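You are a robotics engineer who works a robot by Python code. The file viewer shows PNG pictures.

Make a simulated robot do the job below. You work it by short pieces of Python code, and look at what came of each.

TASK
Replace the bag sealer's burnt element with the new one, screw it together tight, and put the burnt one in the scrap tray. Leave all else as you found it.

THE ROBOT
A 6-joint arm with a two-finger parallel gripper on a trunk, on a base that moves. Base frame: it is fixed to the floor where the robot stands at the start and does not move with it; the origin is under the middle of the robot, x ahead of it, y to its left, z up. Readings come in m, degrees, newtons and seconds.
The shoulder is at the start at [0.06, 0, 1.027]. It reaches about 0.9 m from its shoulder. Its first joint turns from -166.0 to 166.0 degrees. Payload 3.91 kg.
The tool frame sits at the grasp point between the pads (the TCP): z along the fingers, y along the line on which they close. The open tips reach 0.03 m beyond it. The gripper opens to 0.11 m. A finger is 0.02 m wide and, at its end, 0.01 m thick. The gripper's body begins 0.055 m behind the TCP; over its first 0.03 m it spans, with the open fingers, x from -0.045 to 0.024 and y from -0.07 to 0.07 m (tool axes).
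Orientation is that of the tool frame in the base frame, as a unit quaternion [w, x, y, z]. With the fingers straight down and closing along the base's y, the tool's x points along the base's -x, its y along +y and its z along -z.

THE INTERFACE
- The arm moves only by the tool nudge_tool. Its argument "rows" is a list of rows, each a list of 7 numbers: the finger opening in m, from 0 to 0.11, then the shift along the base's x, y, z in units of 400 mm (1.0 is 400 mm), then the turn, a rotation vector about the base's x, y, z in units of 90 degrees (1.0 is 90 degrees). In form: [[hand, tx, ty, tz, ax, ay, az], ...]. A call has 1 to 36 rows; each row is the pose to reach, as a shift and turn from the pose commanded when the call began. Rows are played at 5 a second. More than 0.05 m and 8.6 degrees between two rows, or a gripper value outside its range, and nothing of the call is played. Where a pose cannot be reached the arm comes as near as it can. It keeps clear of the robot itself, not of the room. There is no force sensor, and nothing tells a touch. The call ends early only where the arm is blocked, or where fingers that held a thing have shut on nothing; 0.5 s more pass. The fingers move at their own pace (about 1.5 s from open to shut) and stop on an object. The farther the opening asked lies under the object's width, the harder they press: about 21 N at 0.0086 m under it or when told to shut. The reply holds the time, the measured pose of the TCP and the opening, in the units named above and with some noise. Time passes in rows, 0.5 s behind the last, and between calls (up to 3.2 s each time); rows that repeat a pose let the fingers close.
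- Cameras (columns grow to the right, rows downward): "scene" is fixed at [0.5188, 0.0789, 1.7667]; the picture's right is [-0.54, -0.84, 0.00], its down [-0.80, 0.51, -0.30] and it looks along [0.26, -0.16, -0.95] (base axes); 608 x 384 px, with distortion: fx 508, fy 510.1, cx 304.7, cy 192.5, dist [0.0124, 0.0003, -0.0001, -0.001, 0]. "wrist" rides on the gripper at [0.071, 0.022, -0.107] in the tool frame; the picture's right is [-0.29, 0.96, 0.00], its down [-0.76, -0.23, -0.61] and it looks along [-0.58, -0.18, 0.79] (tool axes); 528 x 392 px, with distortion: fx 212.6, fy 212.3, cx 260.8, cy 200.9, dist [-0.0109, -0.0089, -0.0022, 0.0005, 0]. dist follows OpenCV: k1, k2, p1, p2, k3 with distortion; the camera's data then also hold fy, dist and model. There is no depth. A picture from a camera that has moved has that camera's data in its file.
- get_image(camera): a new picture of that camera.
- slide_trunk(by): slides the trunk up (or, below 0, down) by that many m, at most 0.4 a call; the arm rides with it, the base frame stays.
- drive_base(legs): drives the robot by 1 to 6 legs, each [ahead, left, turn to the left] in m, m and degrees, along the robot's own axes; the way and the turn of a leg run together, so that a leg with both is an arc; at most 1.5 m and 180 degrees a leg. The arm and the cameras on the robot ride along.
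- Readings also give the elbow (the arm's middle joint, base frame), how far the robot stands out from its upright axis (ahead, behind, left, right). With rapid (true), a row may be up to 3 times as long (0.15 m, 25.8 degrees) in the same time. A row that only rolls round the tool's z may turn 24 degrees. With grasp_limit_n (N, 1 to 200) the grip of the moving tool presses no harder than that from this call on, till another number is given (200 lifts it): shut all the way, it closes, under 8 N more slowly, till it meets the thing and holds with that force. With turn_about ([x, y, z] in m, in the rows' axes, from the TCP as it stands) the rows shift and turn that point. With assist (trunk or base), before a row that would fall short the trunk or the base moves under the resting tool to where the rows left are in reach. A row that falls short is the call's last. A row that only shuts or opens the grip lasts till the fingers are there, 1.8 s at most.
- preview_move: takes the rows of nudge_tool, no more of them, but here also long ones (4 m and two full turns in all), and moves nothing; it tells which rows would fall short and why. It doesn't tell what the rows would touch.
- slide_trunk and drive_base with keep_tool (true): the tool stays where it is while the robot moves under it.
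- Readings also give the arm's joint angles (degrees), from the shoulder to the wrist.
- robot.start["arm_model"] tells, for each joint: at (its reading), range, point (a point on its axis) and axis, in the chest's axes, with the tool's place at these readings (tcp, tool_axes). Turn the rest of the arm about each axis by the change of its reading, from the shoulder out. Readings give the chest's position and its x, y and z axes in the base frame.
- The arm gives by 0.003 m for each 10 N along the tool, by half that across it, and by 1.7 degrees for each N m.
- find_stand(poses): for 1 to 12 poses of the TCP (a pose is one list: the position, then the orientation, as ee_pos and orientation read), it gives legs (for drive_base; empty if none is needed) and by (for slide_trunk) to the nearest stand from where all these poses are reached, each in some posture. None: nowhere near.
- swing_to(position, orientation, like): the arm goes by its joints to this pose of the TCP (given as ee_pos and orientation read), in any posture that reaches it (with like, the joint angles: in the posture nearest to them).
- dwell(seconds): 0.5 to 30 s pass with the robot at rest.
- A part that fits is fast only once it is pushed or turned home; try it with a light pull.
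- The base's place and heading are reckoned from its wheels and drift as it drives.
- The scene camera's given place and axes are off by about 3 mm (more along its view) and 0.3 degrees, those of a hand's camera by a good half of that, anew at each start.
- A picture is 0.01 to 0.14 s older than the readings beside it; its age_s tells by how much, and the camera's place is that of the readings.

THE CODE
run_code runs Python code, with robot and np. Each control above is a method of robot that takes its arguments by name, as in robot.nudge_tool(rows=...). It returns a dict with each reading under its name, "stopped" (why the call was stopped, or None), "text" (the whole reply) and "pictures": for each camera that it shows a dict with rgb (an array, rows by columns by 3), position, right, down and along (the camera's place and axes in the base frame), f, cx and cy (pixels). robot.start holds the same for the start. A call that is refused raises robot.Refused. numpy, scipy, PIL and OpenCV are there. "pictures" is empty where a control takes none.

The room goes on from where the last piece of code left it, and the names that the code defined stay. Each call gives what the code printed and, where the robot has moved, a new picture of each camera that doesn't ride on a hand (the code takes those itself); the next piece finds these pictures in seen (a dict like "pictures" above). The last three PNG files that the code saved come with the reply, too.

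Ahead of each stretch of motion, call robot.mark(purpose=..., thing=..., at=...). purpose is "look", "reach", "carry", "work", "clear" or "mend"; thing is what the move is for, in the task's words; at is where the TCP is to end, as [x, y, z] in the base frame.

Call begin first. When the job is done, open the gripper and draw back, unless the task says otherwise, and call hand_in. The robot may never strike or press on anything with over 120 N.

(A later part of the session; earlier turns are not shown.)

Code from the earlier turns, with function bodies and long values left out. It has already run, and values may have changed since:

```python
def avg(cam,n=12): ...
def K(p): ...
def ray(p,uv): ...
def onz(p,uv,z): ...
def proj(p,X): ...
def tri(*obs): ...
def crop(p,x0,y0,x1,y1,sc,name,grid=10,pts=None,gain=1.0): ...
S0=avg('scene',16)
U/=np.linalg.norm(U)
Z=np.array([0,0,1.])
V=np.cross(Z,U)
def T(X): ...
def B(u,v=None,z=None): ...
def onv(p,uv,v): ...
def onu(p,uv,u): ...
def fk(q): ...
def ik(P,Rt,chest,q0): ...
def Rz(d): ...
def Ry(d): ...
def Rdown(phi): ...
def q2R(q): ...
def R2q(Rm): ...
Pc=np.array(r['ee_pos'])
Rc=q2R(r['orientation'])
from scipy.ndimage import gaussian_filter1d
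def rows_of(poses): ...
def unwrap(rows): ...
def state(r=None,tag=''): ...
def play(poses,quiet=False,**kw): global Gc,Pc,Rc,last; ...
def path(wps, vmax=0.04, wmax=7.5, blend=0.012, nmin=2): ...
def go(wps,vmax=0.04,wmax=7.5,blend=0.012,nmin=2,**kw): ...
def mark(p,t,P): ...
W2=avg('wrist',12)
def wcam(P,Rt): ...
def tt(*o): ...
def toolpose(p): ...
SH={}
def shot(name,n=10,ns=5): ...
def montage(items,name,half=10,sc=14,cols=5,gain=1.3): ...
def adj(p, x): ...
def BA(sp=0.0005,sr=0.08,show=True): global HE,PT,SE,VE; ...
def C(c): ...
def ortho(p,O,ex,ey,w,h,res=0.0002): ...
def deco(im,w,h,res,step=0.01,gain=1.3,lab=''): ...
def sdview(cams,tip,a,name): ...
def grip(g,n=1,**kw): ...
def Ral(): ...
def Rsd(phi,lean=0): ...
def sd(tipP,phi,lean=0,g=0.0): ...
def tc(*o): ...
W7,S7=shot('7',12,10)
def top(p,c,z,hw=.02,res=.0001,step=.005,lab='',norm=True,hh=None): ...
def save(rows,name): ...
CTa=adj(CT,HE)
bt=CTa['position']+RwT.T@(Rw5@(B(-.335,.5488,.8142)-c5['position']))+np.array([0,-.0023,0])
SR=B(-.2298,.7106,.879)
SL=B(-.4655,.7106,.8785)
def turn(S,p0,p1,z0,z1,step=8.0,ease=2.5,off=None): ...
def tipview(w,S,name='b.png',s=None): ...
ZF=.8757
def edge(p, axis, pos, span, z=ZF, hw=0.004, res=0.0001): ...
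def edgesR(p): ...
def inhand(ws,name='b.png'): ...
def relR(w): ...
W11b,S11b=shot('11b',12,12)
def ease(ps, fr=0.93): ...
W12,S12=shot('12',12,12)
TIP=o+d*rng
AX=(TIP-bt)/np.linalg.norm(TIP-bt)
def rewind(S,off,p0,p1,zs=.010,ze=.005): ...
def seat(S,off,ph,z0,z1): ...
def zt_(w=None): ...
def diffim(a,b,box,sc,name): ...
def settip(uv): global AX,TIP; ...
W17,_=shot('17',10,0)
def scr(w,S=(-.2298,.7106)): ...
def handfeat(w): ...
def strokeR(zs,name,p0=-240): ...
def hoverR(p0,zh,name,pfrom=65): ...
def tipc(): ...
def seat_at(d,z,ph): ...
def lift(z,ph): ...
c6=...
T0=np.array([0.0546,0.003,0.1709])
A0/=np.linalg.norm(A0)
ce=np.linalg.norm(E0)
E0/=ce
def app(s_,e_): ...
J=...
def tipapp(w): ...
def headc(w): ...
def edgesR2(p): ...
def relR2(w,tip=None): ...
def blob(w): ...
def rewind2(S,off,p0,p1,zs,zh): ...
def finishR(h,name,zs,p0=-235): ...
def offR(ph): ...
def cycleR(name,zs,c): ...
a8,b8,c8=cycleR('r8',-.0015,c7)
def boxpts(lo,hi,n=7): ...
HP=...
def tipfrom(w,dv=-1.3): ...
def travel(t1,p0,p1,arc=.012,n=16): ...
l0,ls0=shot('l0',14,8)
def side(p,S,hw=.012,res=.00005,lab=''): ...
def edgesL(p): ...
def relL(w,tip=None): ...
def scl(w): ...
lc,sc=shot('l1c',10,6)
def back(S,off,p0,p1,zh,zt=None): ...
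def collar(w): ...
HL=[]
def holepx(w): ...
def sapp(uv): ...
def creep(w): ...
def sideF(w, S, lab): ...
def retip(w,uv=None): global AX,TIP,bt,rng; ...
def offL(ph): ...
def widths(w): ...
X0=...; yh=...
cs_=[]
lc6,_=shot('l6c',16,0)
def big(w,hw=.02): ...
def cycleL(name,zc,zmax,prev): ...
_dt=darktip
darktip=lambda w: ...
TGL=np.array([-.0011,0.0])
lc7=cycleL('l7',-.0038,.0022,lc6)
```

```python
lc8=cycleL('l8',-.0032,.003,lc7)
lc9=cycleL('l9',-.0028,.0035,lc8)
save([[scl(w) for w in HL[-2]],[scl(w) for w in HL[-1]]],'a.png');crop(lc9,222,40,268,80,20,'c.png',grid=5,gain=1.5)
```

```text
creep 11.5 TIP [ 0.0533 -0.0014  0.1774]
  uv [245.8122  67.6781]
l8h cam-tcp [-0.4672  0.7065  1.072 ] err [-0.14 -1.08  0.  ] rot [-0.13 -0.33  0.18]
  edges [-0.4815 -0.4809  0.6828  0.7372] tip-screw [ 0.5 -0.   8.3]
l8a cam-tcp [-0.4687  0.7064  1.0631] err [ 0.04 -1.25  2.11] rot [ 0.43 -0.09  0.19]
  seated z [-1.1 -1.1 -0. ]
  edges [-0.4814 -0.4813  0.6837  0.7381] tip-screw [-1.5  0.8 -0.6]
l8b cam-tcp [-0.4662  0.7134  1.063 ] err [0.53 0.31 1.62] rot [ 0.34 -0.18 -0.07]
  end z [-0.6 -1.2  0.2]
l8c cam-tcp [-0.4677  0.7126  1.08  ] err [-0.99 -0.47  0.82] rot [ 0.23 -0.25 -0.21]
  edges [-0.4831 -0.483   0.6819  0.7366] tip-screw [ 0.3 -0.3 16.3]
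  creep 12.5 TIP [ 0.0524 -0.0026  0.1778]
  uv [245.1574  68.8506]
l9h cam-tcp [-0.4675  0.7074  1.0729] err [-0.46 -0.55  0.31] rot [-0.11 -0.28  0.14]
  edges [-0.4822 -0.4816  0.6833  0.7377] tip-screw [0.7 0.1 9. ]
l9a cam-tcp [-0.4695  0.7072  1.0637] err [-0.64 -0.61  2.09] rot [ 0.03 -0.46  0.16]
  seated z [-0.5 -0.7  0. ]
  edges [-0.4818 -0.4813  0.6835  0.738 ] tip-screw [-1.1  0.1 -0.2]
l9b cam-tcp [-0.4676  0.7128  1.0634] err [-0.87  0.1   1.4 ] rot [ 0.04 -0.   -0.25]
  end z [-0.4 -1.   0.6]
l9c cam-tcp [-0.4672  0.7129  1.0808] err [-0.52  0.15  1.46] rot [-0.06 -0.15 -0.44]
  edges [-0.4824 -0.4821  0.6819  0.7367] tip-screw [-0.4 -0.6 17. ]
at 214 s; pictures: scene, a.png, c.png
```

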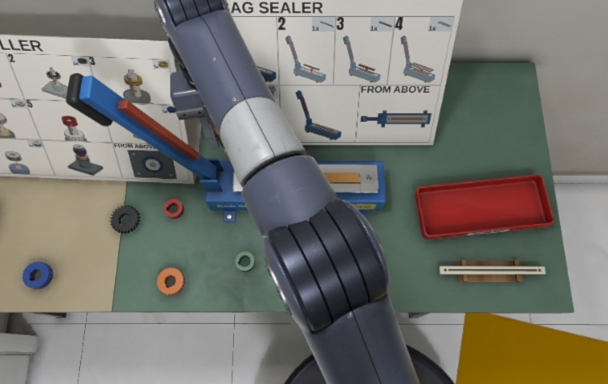

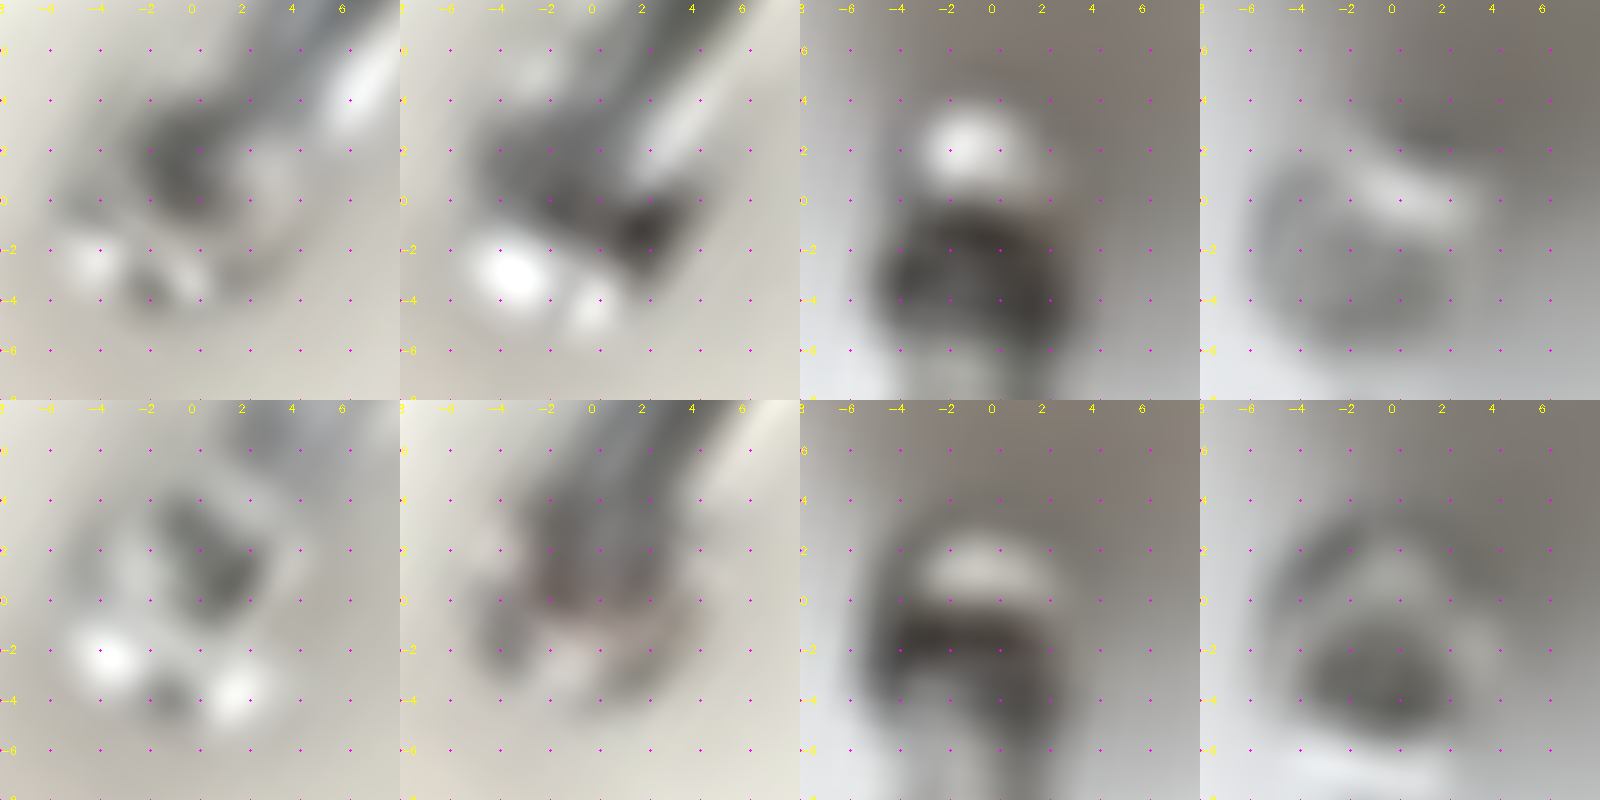

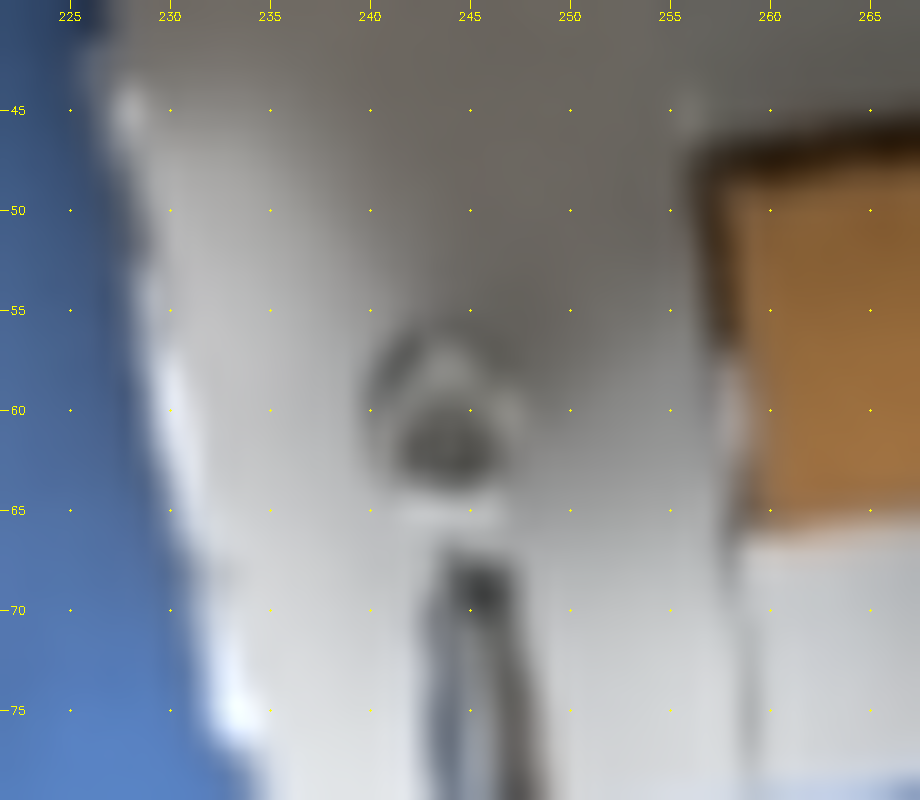

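```python
up=B(0,np.sin(np.radians(29.5)),np.cos(np.radians(29.5)))
print(tc((W7,(111.3,21)),(W2,(126,161.3))),tc((l0,(297.5,79.5)),(S0,(229,145))))
O=B(-.44,.811,.802)
def sheet(p,w=(-.035,.035),h=(.095,.155),res=.00015):
    im=ortho(C(p),O,U,up,w,h,res);return deco(im,w,h,res,.01,230/np.percentile(im,95))
save([[sheet(p) for p in (S0,c6,W11b)],[sheet(p) for p in (c8,W12,W17)]],'a.png')
def front(p,v,w=(-.26,-.19),h=(.85,.89),res=.0001):
    im=ortho(C(p),V*v,U,Z,w,h,res);return deco(im,w,h,res,.005,1.7)
save([[front('W4',.6837),front('W5',.6837)],[front('W4',.692),front('W5',.692)]],'b.png')
```

```text
(array([-0.0876,  0.8078,  0.8042]), [0.0002, 0.0002]) (array([-0.5061,  0.8097,  0.7985]), [0.0013, 0.0013])
at 214 s; pictures: a.png, b.png
```

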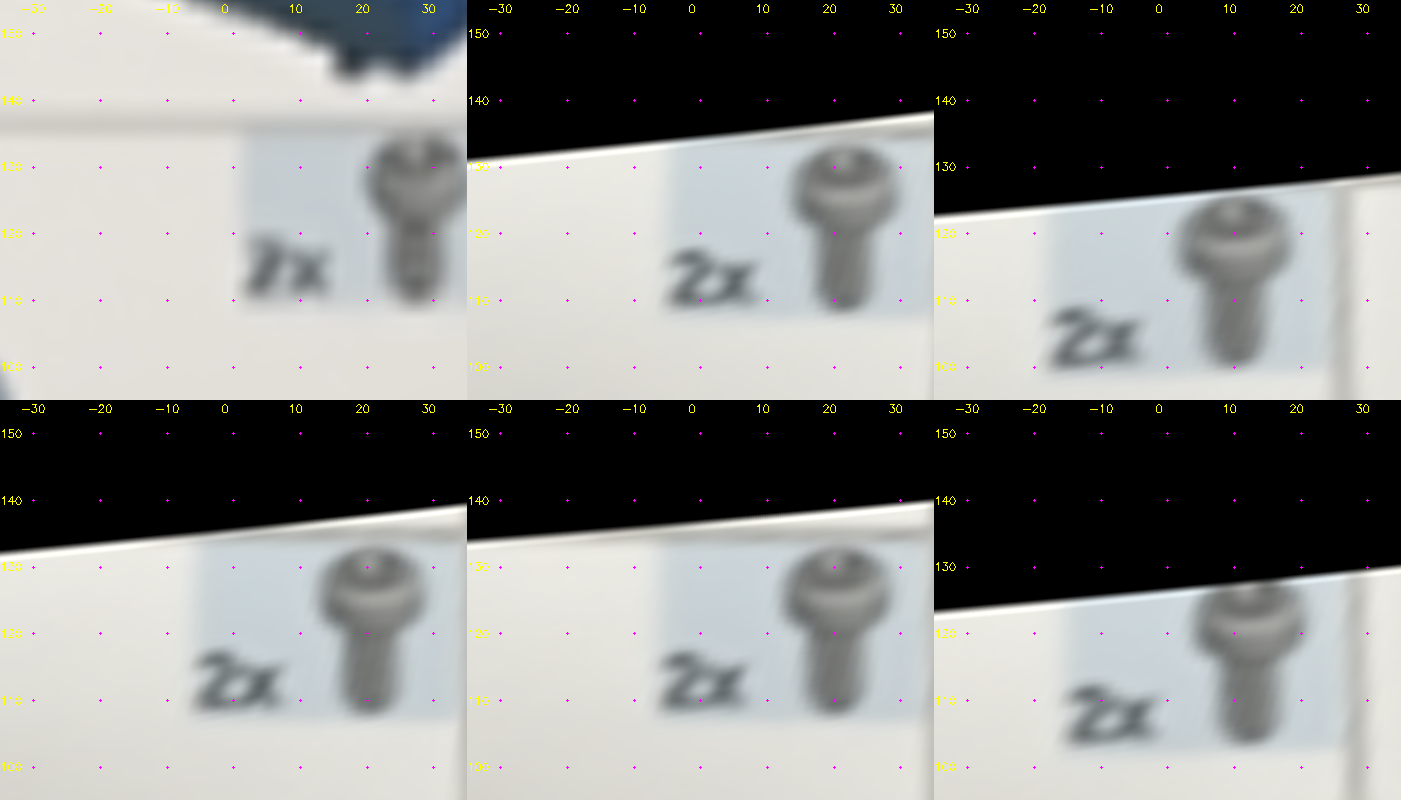

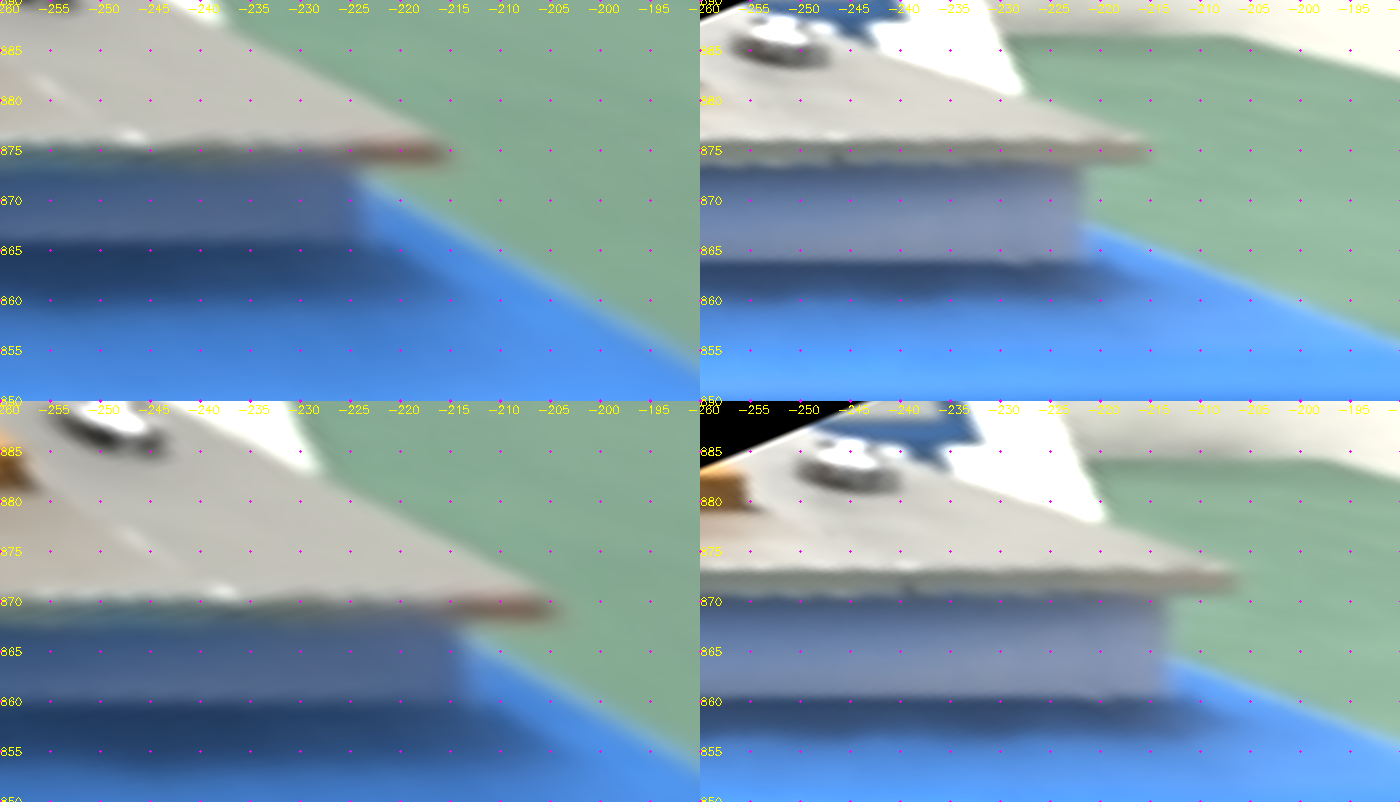

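```python
def darktip(w):
    y0=int(round(proj(CTa,TIP)[0,1]-1.2));g=w['rgb'][y0:y0+7,242:249].mean(2);wt=np.clip(g.min()+15-g,0,None);ys,xs=np.mgrid[y0:y0+7,242:249]
    return np.array([(wt*xs).sum(),(wt*ys).sum()])/wt.sum()
def offL(ph): return B(np.interp(ph,[-105,-35,60,100],[-.0013,-.0013,-.0015,-.001]),np.interp(ph,[-105,-35,60,100],[.0008,.0003,-.001,-.0013]),0)
lc10=cycleL('l10',-.0026,.004,lc9)
save([[scl(w) for w in HL[-1]]],'a.png');crop(lc10,222,45,268,80,14,'c.png',grid=5,gain=1.5)
```

```text
creep 13.3 TIP [ 0.0518 -0.0022  0.1783]
  uv [245.695   69.2829]
l10h cam-tcp [-0.4687  0.7082  1.0744] err [-0.61  0.25  1.37] rot [-0.04 -0.18 -0.03]
  edges [-0.4814 -0.4812  0.6839  0.7384] tip-screw [-1.7  0.3 10.3]
l10a cam-tcp [-0.4671  0.7084  1.0641] err [0.42 0.67 2.04] rot [ 0.28  0.11 -0.05]
  seated z [-0.6 -0.5  0.1]
  edges [-0.4806 -0.4806  0.685   0.7395] tip-screw [-1.7  0.3 -0. ]
l10b cam-tcp [-0.4667  0.7136  1.0636] err [0.01 0.62 1.17] rot [-0.05 -0.02 -0.19]
  end z [-1.5 -1.   1.6]
l10c cam-tcp [-0.4689  0.7133  1.0807] err [-2.16  0.38  1.1 ] rot [-0.23  0.13 -0.15]
  edges [-0.4848 -0.4849  0.6814  0.7365] tip-screw [-0.3 -0.1 16.6]
at 224 s; pictures: scene, a.png, c.png
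```

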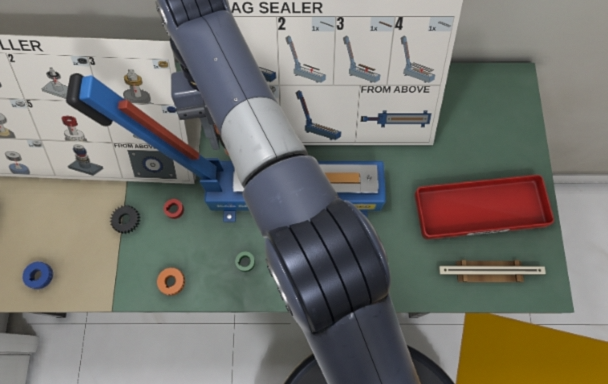

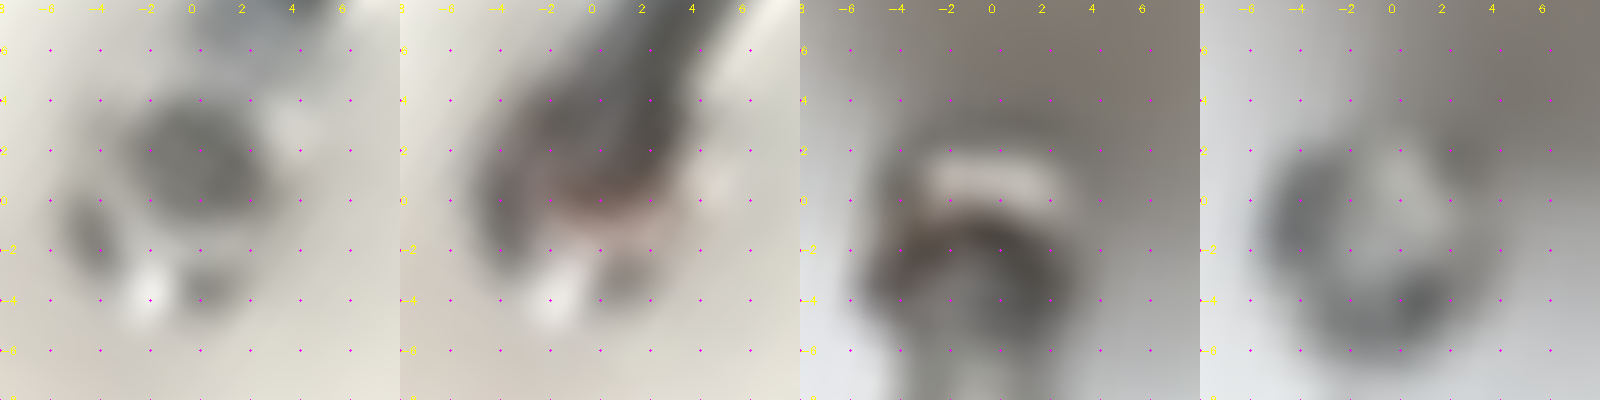

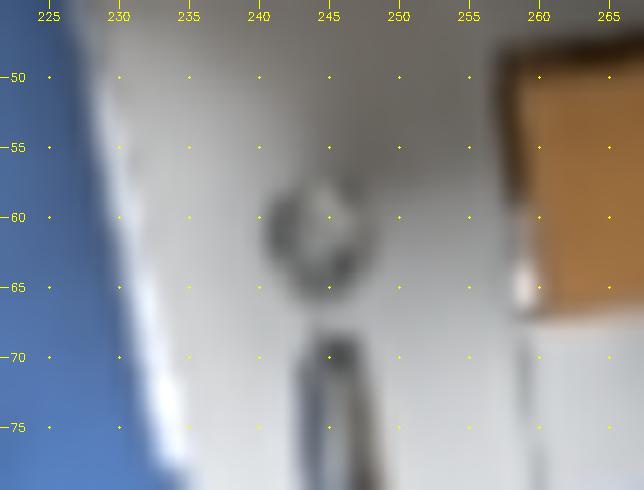

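```python
lc11=cycleL('l11',-.0026,.004,lc10)
save([[scl(w) for w in HL[-2]],[scl(w) for w in HL[-1]]],'a.png');crop(lc11,222,45,268,80,14,'c.png',grid=5,gain=1.5)
```

```text
creep 14.1 TIP [ 0.051  -0.0025  0.1787]
  uv [245.6909  70.1461]
l11h cam-tcp [-0.4665  0.7079  1.0739] err [ 1.49 -0.35  0.64] rot [-0.12  0.24  0.1 ]
  edges [-0.48   -0.4801  0.6836  0.738 ] tip-screw [-2.2 -0.2  9.5]
l11a cam-tcp [-0.4671  0.7084  1.0644] err [-0.19 -0.07  2.14] rot [-0.01  0.21  0.08]
  seated z [ 0.6 -0.5  0.8]
  edges [-0.4812 -0.4809  0.6841  0.7386] tip-screw [-1.7  0.1  0. ]
l11b cam-tcp [-0.4672  0.7122  1.0642] err [-0.45 -0.47  1.55] rot [ 0.15 -0.15  0.07]
  end z [-0.5 -0.7  0.8]
l11c cam-tcp [-0.4695  0.7137  1.0819] err [-2.75  1.07  2.03] rot [ 0.05 -0.17 -0.11]
  edges [-0.4848 -0.4847  0.6825  0.7375] tip-screw [-0.1  0.4 17.5]
at 235 s; pictures: scene, a.png, c.png
```

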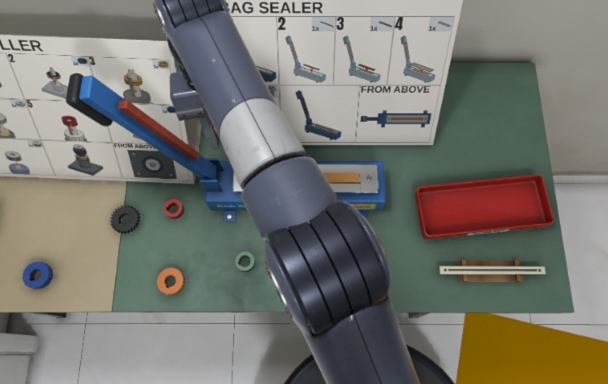

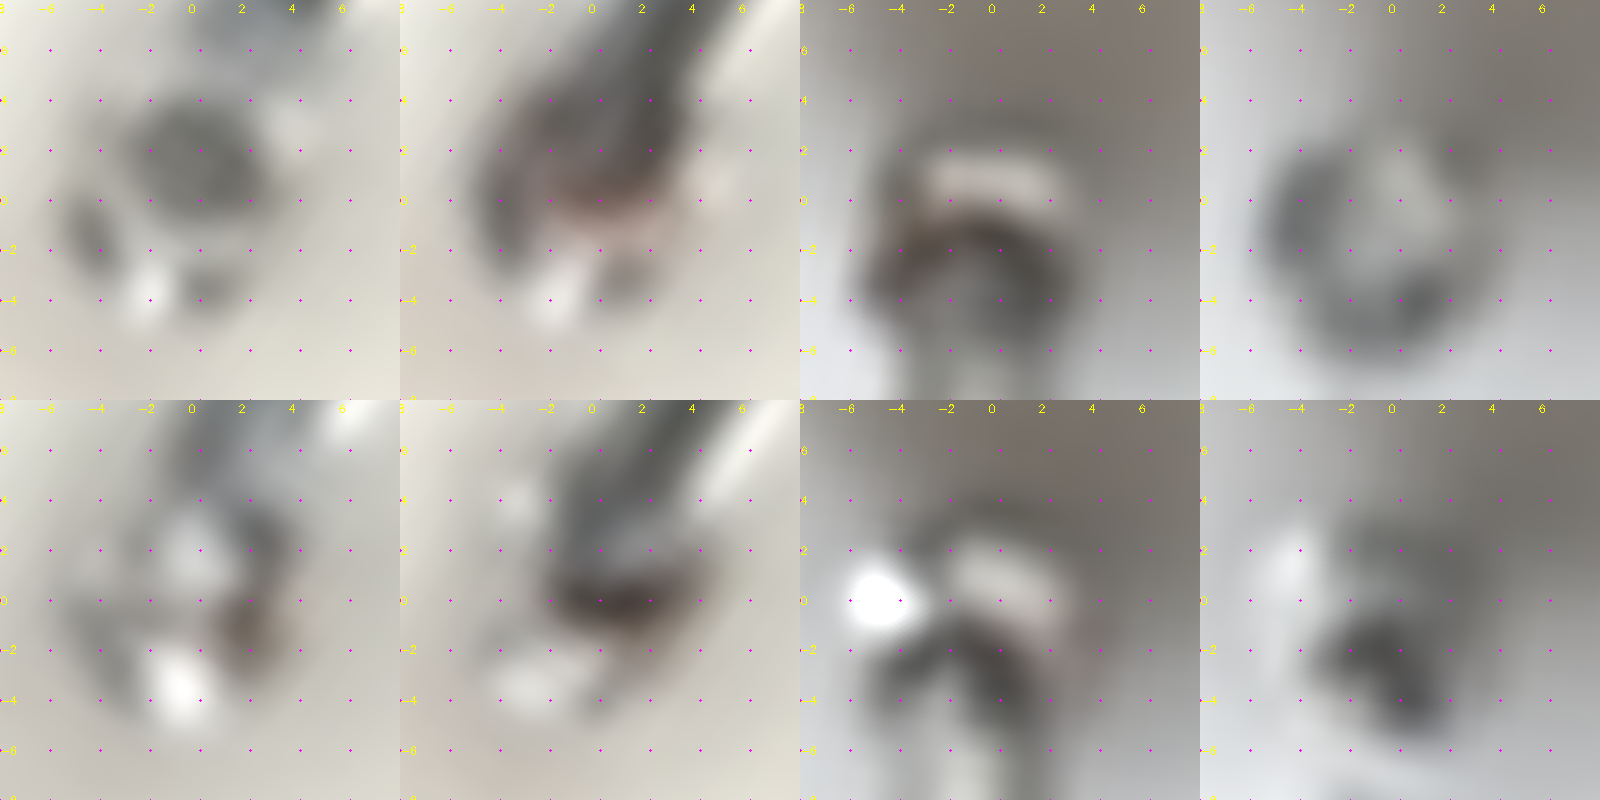

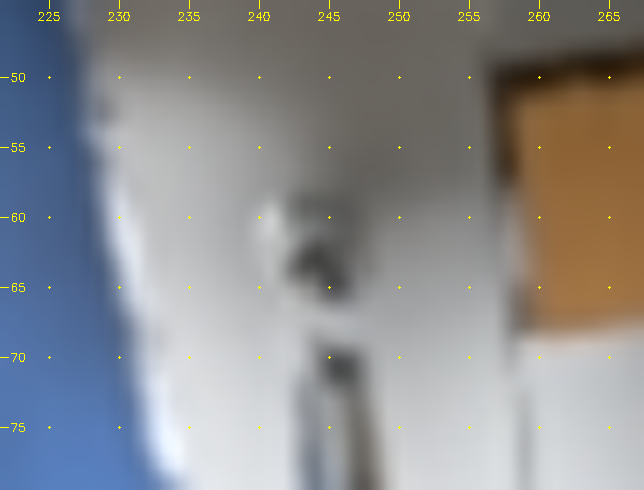

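```python
def feats(w):
    p=dict(CTa);p['rgb']=w['rgb'];n=np.cross(A0,p['position']-T0);n/=np.linalg.norm(n);cr=creep(w)*1.08
    o=ortho(p,T0,A0,n,(-.2,.01),(-.02,.02),.0001);ch=(o[...,0]-o[...,2])/(o.sum(2)+1)
    def ed(s0,y0,y1,hw=.008):
        a=ch[int((.02-y1)/1e-4):int((.02-y0)/1e-4),int((s0-hw+.2)/1e-4):int((s0+hw+.2)/1e-4)].mean(0)
        g=np.abs(np.gradient(gaussian_filter1d(a,3)));wt=np.clip(g-.5*g.max(),0,None);return (s0-hw+1e-4*(wt*np.arange(len(g))).sum()/wt.sum())*1000
    return np.array([sapp(holepx(w)),ed(-.175+cr,.001,.007),ed(-.111+cr*.8,-.004,.001),ed(-.086+cr*.7,-.004,.001)])
retip(lc11,darktip(lc11)+[-.3,-2.0])
f=np.r_[feats(lc11)-feats(W7),sapp(proj(CTa,TIP)[0])];Wt=np.diag([3,3,2,1,1.]);x=np.linalg.lstsq(Wt@J,Wt@f,rcond=None)[0];print(f,'ds,dx,dt',x, 'axis',np.degrees(np.arctan2(AX[0],AX[2])))
Rp=Rdown(-1.7)@Ry(67.6);Pp=B(-.3155,.548,.8208)
print('tip',T(Pp+Rp@TIP),'butt',T(Pp+Rp@bt),'lowest',(Pp+HP@Rp.T)[:,2].min())
mark('carry','screwdriver back to the table',Pp)
ps=travel(B(-.30,.63,.915),100,5,arc=.012,n=11)[:-2]
sv=(Pc,Rc);Pc,Rc=ps[-1][:2]
ps2=path([sd(B(-.17,.56,.875),-2,45),(Pp+Z*.03,Rp,0.0),(Pp+Z*.006,Rp,0.0)],vmax=[.04,.035,.012],wmax=9);Pc,Rc=sv
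print([ (T(P+Rm@TIP)).round(3).tolist() for P,Rm,g in (ps+ps2)[::2]])
play(ps+ps2,rapid=True)
w,sc=shot('p1');crop(w,100,0,400,260,4,'a.png',grid=20);print(zt_(w)+879)
```

```text
creep 14.9 TIP [ 0.0499 -0.0026  0.1791]
[ 15.9421  16.2935  12.3716  10.4926 -11.5841] ds,dx,dt [  8.0503   4.8705 -13.7401] axis 16.530452817193037
tip [-0.1309  0.5451  0.7987] butt [-0.332   0.5485  0.8194] lowest 0.7982733363061439
[[-0.461, 0.705, 0.897], [-0.432, 0.692, 0.907], [-0.387, 0.671, 0.916], [-0.341, 0.649, 0.919], [-0.309, 0.634, 0.917], [-0.276, 0.621, 0.899], [-0.222, 0.594, 0.88], [-0.176, 0.565, 0.874], [-0.147, 0.554, 0.854], [-0.133, 0.548, 0.836], [-0.131, 0.545, 0.818], [-0.131, 0.545, 0.805]]
 t 239.8 tcp [-0.3148  0.5482  0.8287] err mm [0.7 0.2 1.9] rot [0.09 0.17 0.03] g 0.0322 q [-8.9, 72.6, 0.0, 82.1, -42.5, 85.5, -18.1] chest 1.0874 
p1 cam-tcp [-0.3149  0.5481  0.8284] err [0.6  0.1  1.62] rot [0.06 0.17 0.09]
[806.  805.8 806.6]
at 240 s; pictures: scene, a.png
```

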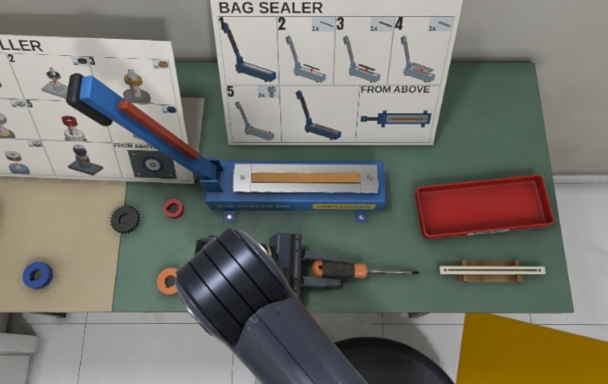

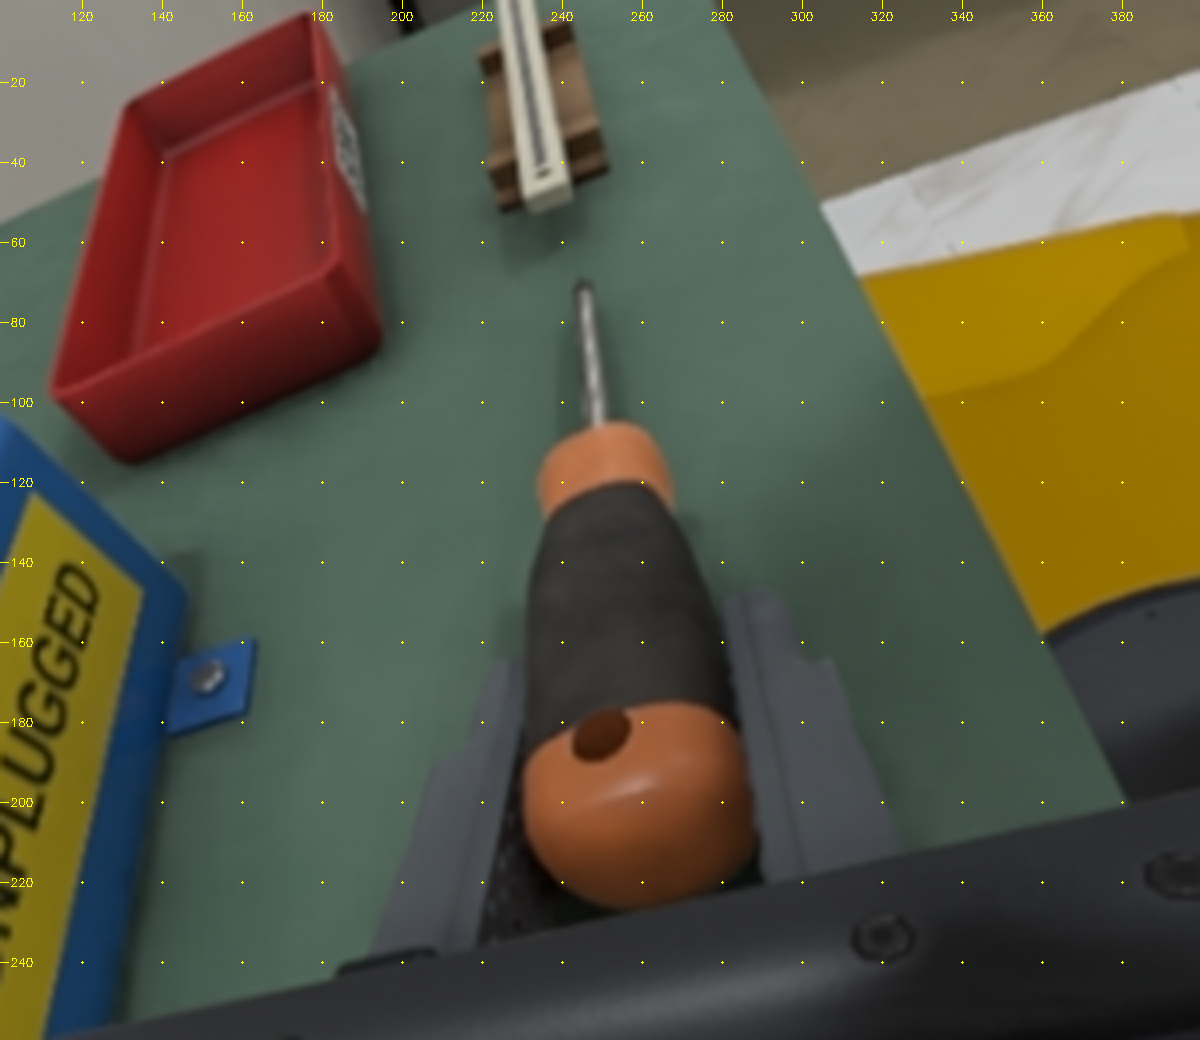

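```python
go([(Pp-Z*.0005,Rp,0.0)],vmax=.004)
mark('clear','screwdriver',Pp)
play([(Pc,Rc,0.040)]*2)
w,sc=shot('p2');crop(w,100,0,400,260,4,'a.png',grid=20)
save([[top(C(c),(-.348,.7106),ZF,.15,.0002,step=.01,hh=.035)] for c in ('S',sc)],'b.png')
```

```text
t 240.9 tcp [-0.3157  0.5497  0.8223] err mm [-0.2  1.7  2. ] rot [ 0.03 -0.38 -0.11] g 0.0322 q [-9.0, 73.9, 0.0, 81.1, -42.6, 85.8, -17.9] chest 1.0874 
 t 241.7 tcp [-0.3144  0.5485  0.8219] err mm [1.1 0.5 1.6] rot [0.06 0.12 0.07] g 0.0401 q [-9.0, 73.7, 0.0, 81.3, -42.4, 85.4, -17.9] chest 1.0874 
p2 cam-tcp [-0.3158  0.5484  0.8222] err [-0.31  0.39  1.89] rot [0.08 0.12 0.04]
at 242 s; pictures: scene, a.png, b.png
```

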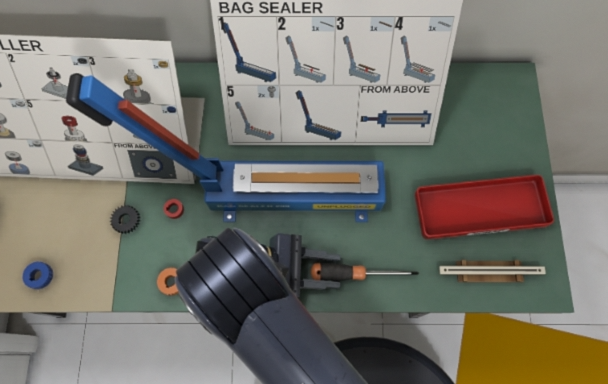

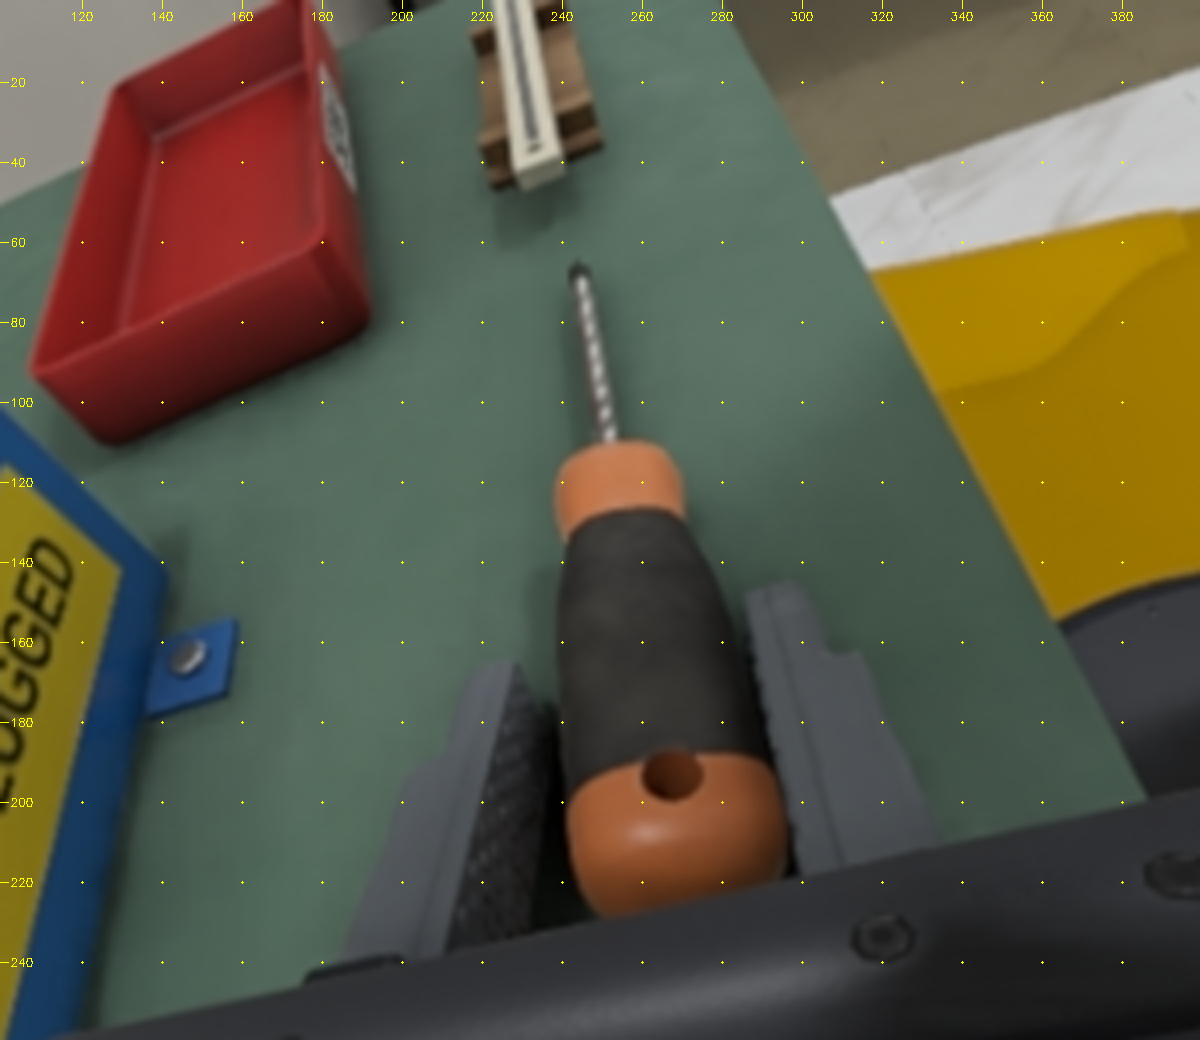

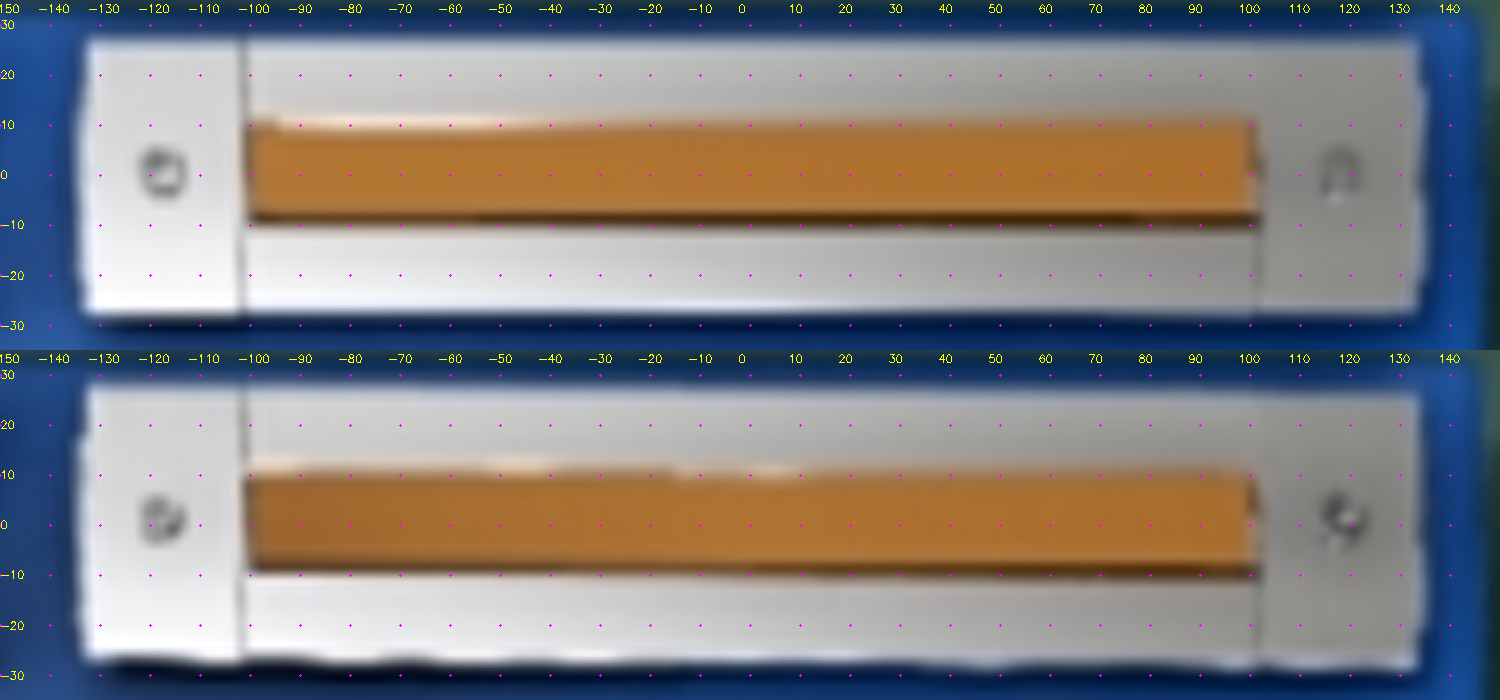

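```python
FC=B(-.3478,.7106,0)
mark('reach','clamp frame',FC+Z*.897)
go([(Pp+B(-.004,0,.035),Rp,0.05),(B(-.34,.62,.93),Rdown(0)@Ry(38),0.075)],vmax=[.02,.04])
F1,s1=shot('f1',12,4)
go([(FC+Z*.975,Rdown(0),0.075)])
F2,s2=shot('f2',12,8)
crop(F1,0,0,400,260,3,'a.png',grid=20);crop(F2,100,0,400,260,4,'b.png',grid=20)
save([[side(C(F1),SR,lab='R'),side(C(F2),SL,lab='L'),side(C('W3'),SR,lab='R tight')]],'c.png')
```

```text
t 243.8 tcp [-0.3394  0.6215  0.9308] err mm [0.6 1.5 0.8] rot [ 0.1  -0.04  0.09] g 0.0749 q [-0.3, 49.9, 0.0, 82.9, -32.8, 73.0, -40.1] chest 1.0874 
f1 cam-tcp [-0.341   0.6219  0.9316] err [-1.01  1.93  1.6 ] rot [0.08 0.09 0.17]
 t 245.7 tcp [-0.3477  0.7122  0.9766] err mm [0.1 1.6 1.6] rot [ 0.1  -0.06  0.01] g 0.0749 q [16.3, 45.0, 0.0, 72.8, -0.1, 62.2, -73.7] chest 1.0874 
f2 cam-tcp [-0.3473  0.713   0.9754] err [0.5  2.39 0.38] rot [ 0.   -0.1   0.09]
at 246 s; pictures: scene, a.png, b.png, c.png
```

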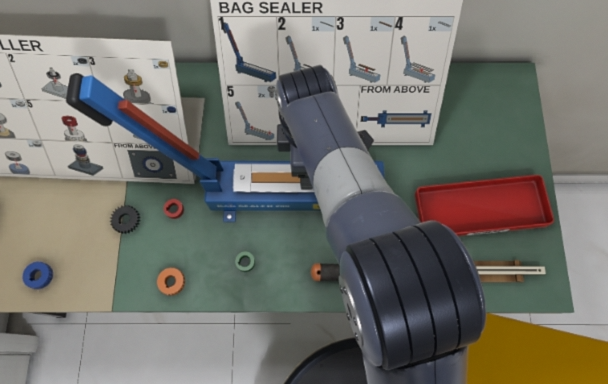

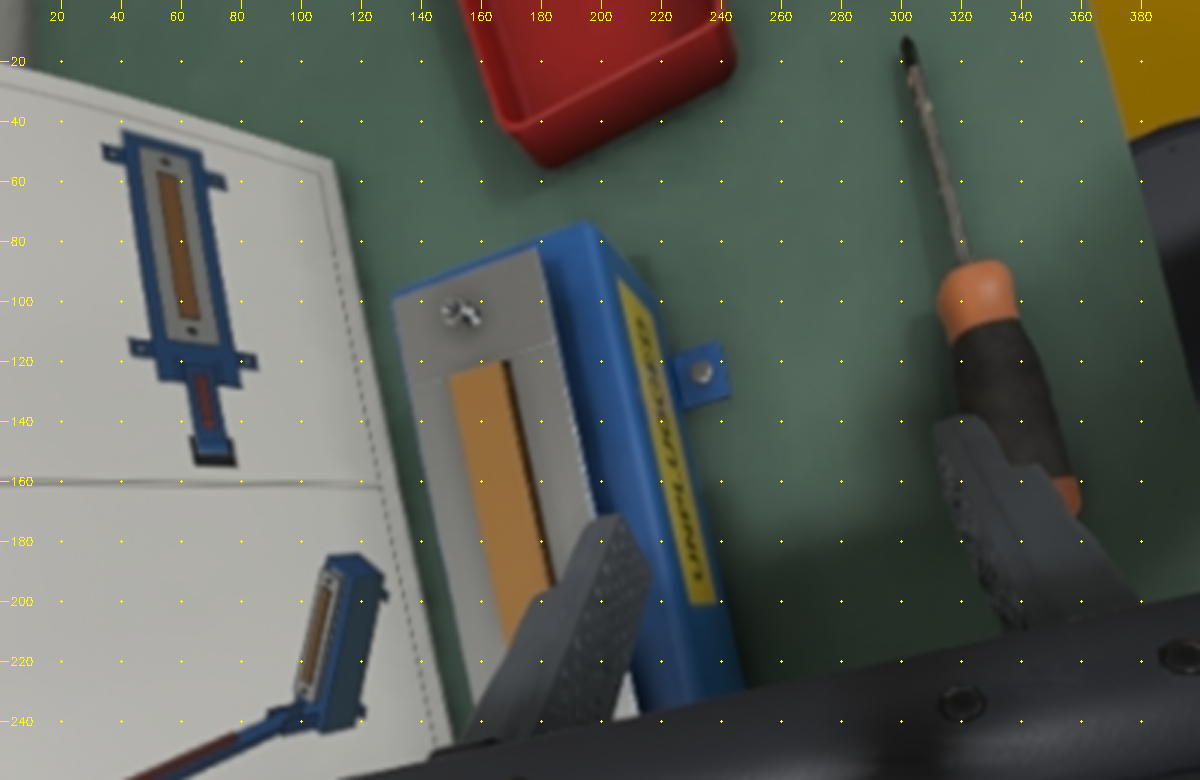

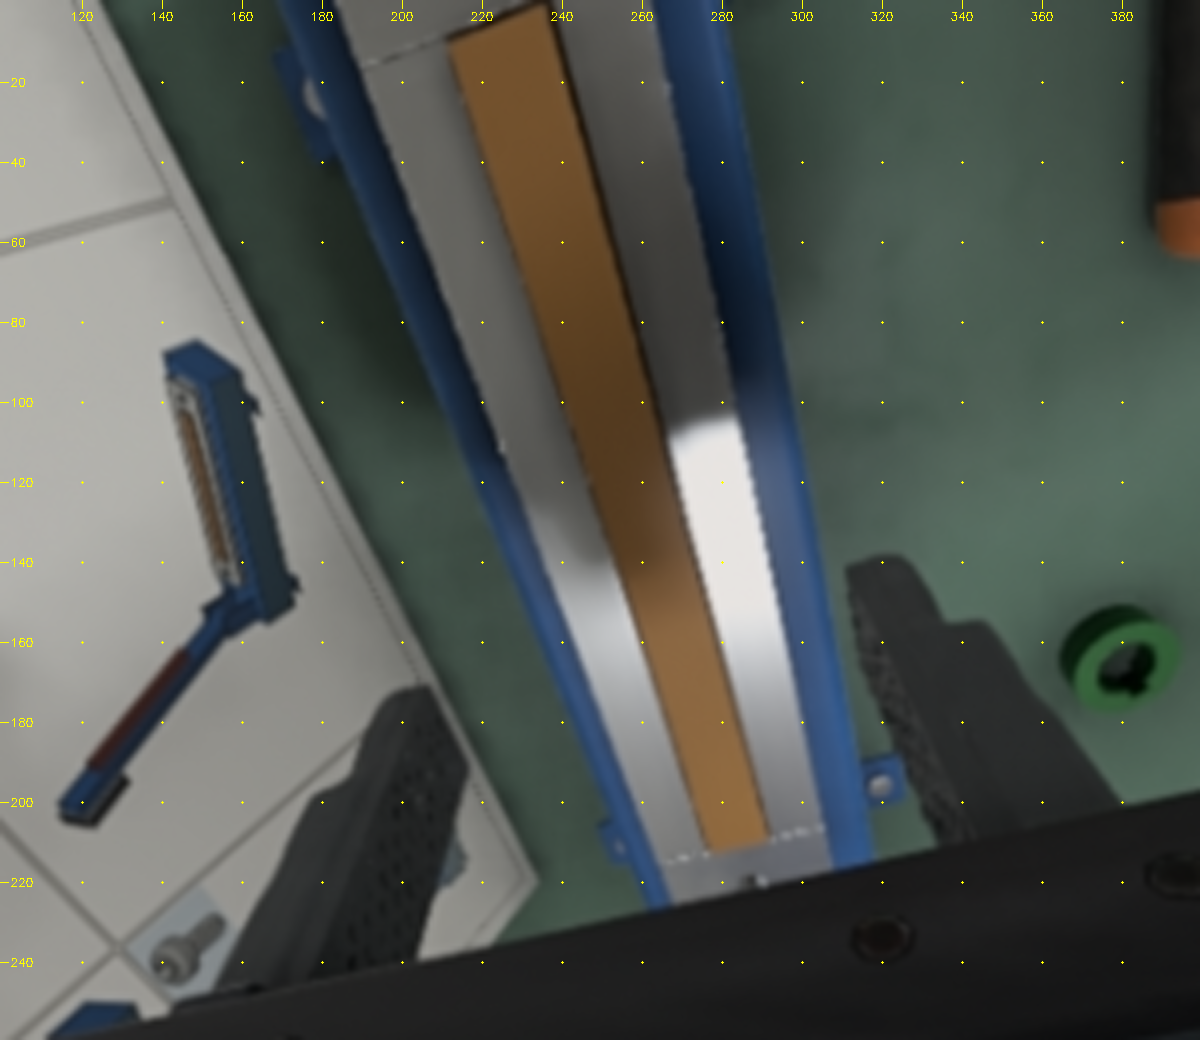

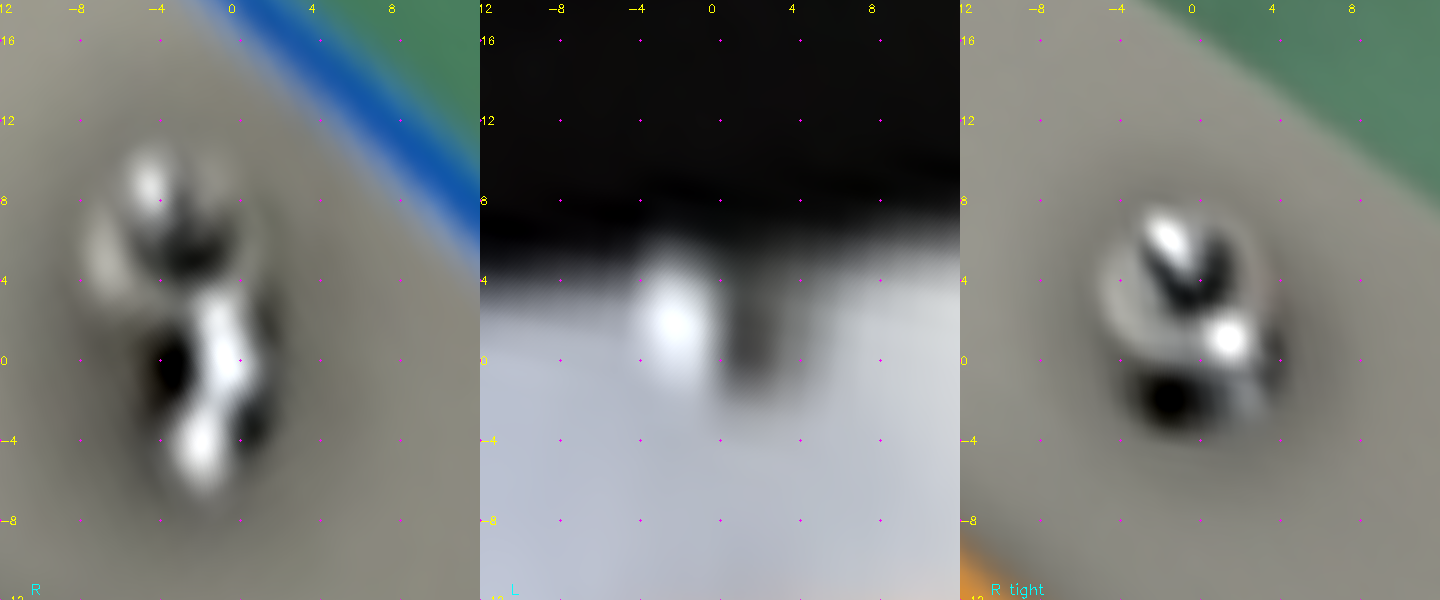

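```python
def railsrel(w,z=ZF,v0=.7106,hw=.027,spans=((-.31,-.27),(-.40,-.37))):
    c=C(w);P,Rt=toolpose(w);p=T(P);out=[]
    for sp in spans:
        a,b=edge(c,1,v0-hw,sp,z,.005),edge(c,1,v0+hw,sp,z,.005);out.append((np.mean(sp),(a+b)/2,b-a))
    out=np.array(out);k=np.polyfit(out[:,0],out[:,1],1);x=T(Rt[:,0])
    dv=np.polyval(k,p[0])-p[1];yaw=np.degrees(np.arctan(k[0])-np.arctan2(x[1],x[0]))
    print('rails',out.round(4).tolist(),'dv mm',round(dv*1000,2),'yaw',round(yaw,2));return dv,yaw
dv,yaw=railsrel(F2)
tg=Pc+V*dv;tg[2]=.912
go([(tg,None,0.066)],vmax=.02)
F3,s3=shot('f3',10,6);dv,yaw=railsrel(F3)
tg=Pc+V*dv;tg[2]=.9008
go([(tg,None,0.066)],vmax=.006)
F4,s4=shot('f4',10,6);dv,yaw=railsrel(F4)
crop(F4,130,0,400,260,4,'b.png',grid=20,gain=1.3)
```

```text
rails [[-0.29, 0.7112, 0.0544], [-0.385, 0.7119, 0.0539]] dv mm -1.38 yaw -0.52
 t 247.1 tcp [-0.347   0.7093  0.9139] err mm [0.8 0.  1.9] rot [ 0.1  -0.06  0.01] g 0.0657 q [16.2, 50.8, 0.0, 75.1, -0.1, 54.2, -73.6] chest 1.0874 
f3 cam-tcp [-0.3485  0.7103  0.9128] err [-0.75  1.07  0.77] rot [-0.05 -0.09  0.03]
rails [[-0.29, 0.7104, 0.0542], [-0.385, 0.7113, 0.0539]] dv mm 0.7 yaw -0.59
 t 248.2 tcp [-0.3478  0.71    0.9022] err mm [0.  0.1 1.4] rot [ 0.05 -0.16  0.01] g 0.0657 q [16.2, 52.0, 0.0, 75.0, -0.1, 53.0, -73.6] chest 1.0874 
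f4 cam-tcp [-0.348   0.7106  0.9026] err [-0.19  0.68  1.78] rot [-0.09 -0.15  0.15]
rails [[-0.29, 0.7104, 0.0545], [-0.385, 0.7111, 0.0542]] dv mm 0.27 yaw -0.57
at 248 s; pictures: scene, b.png
```

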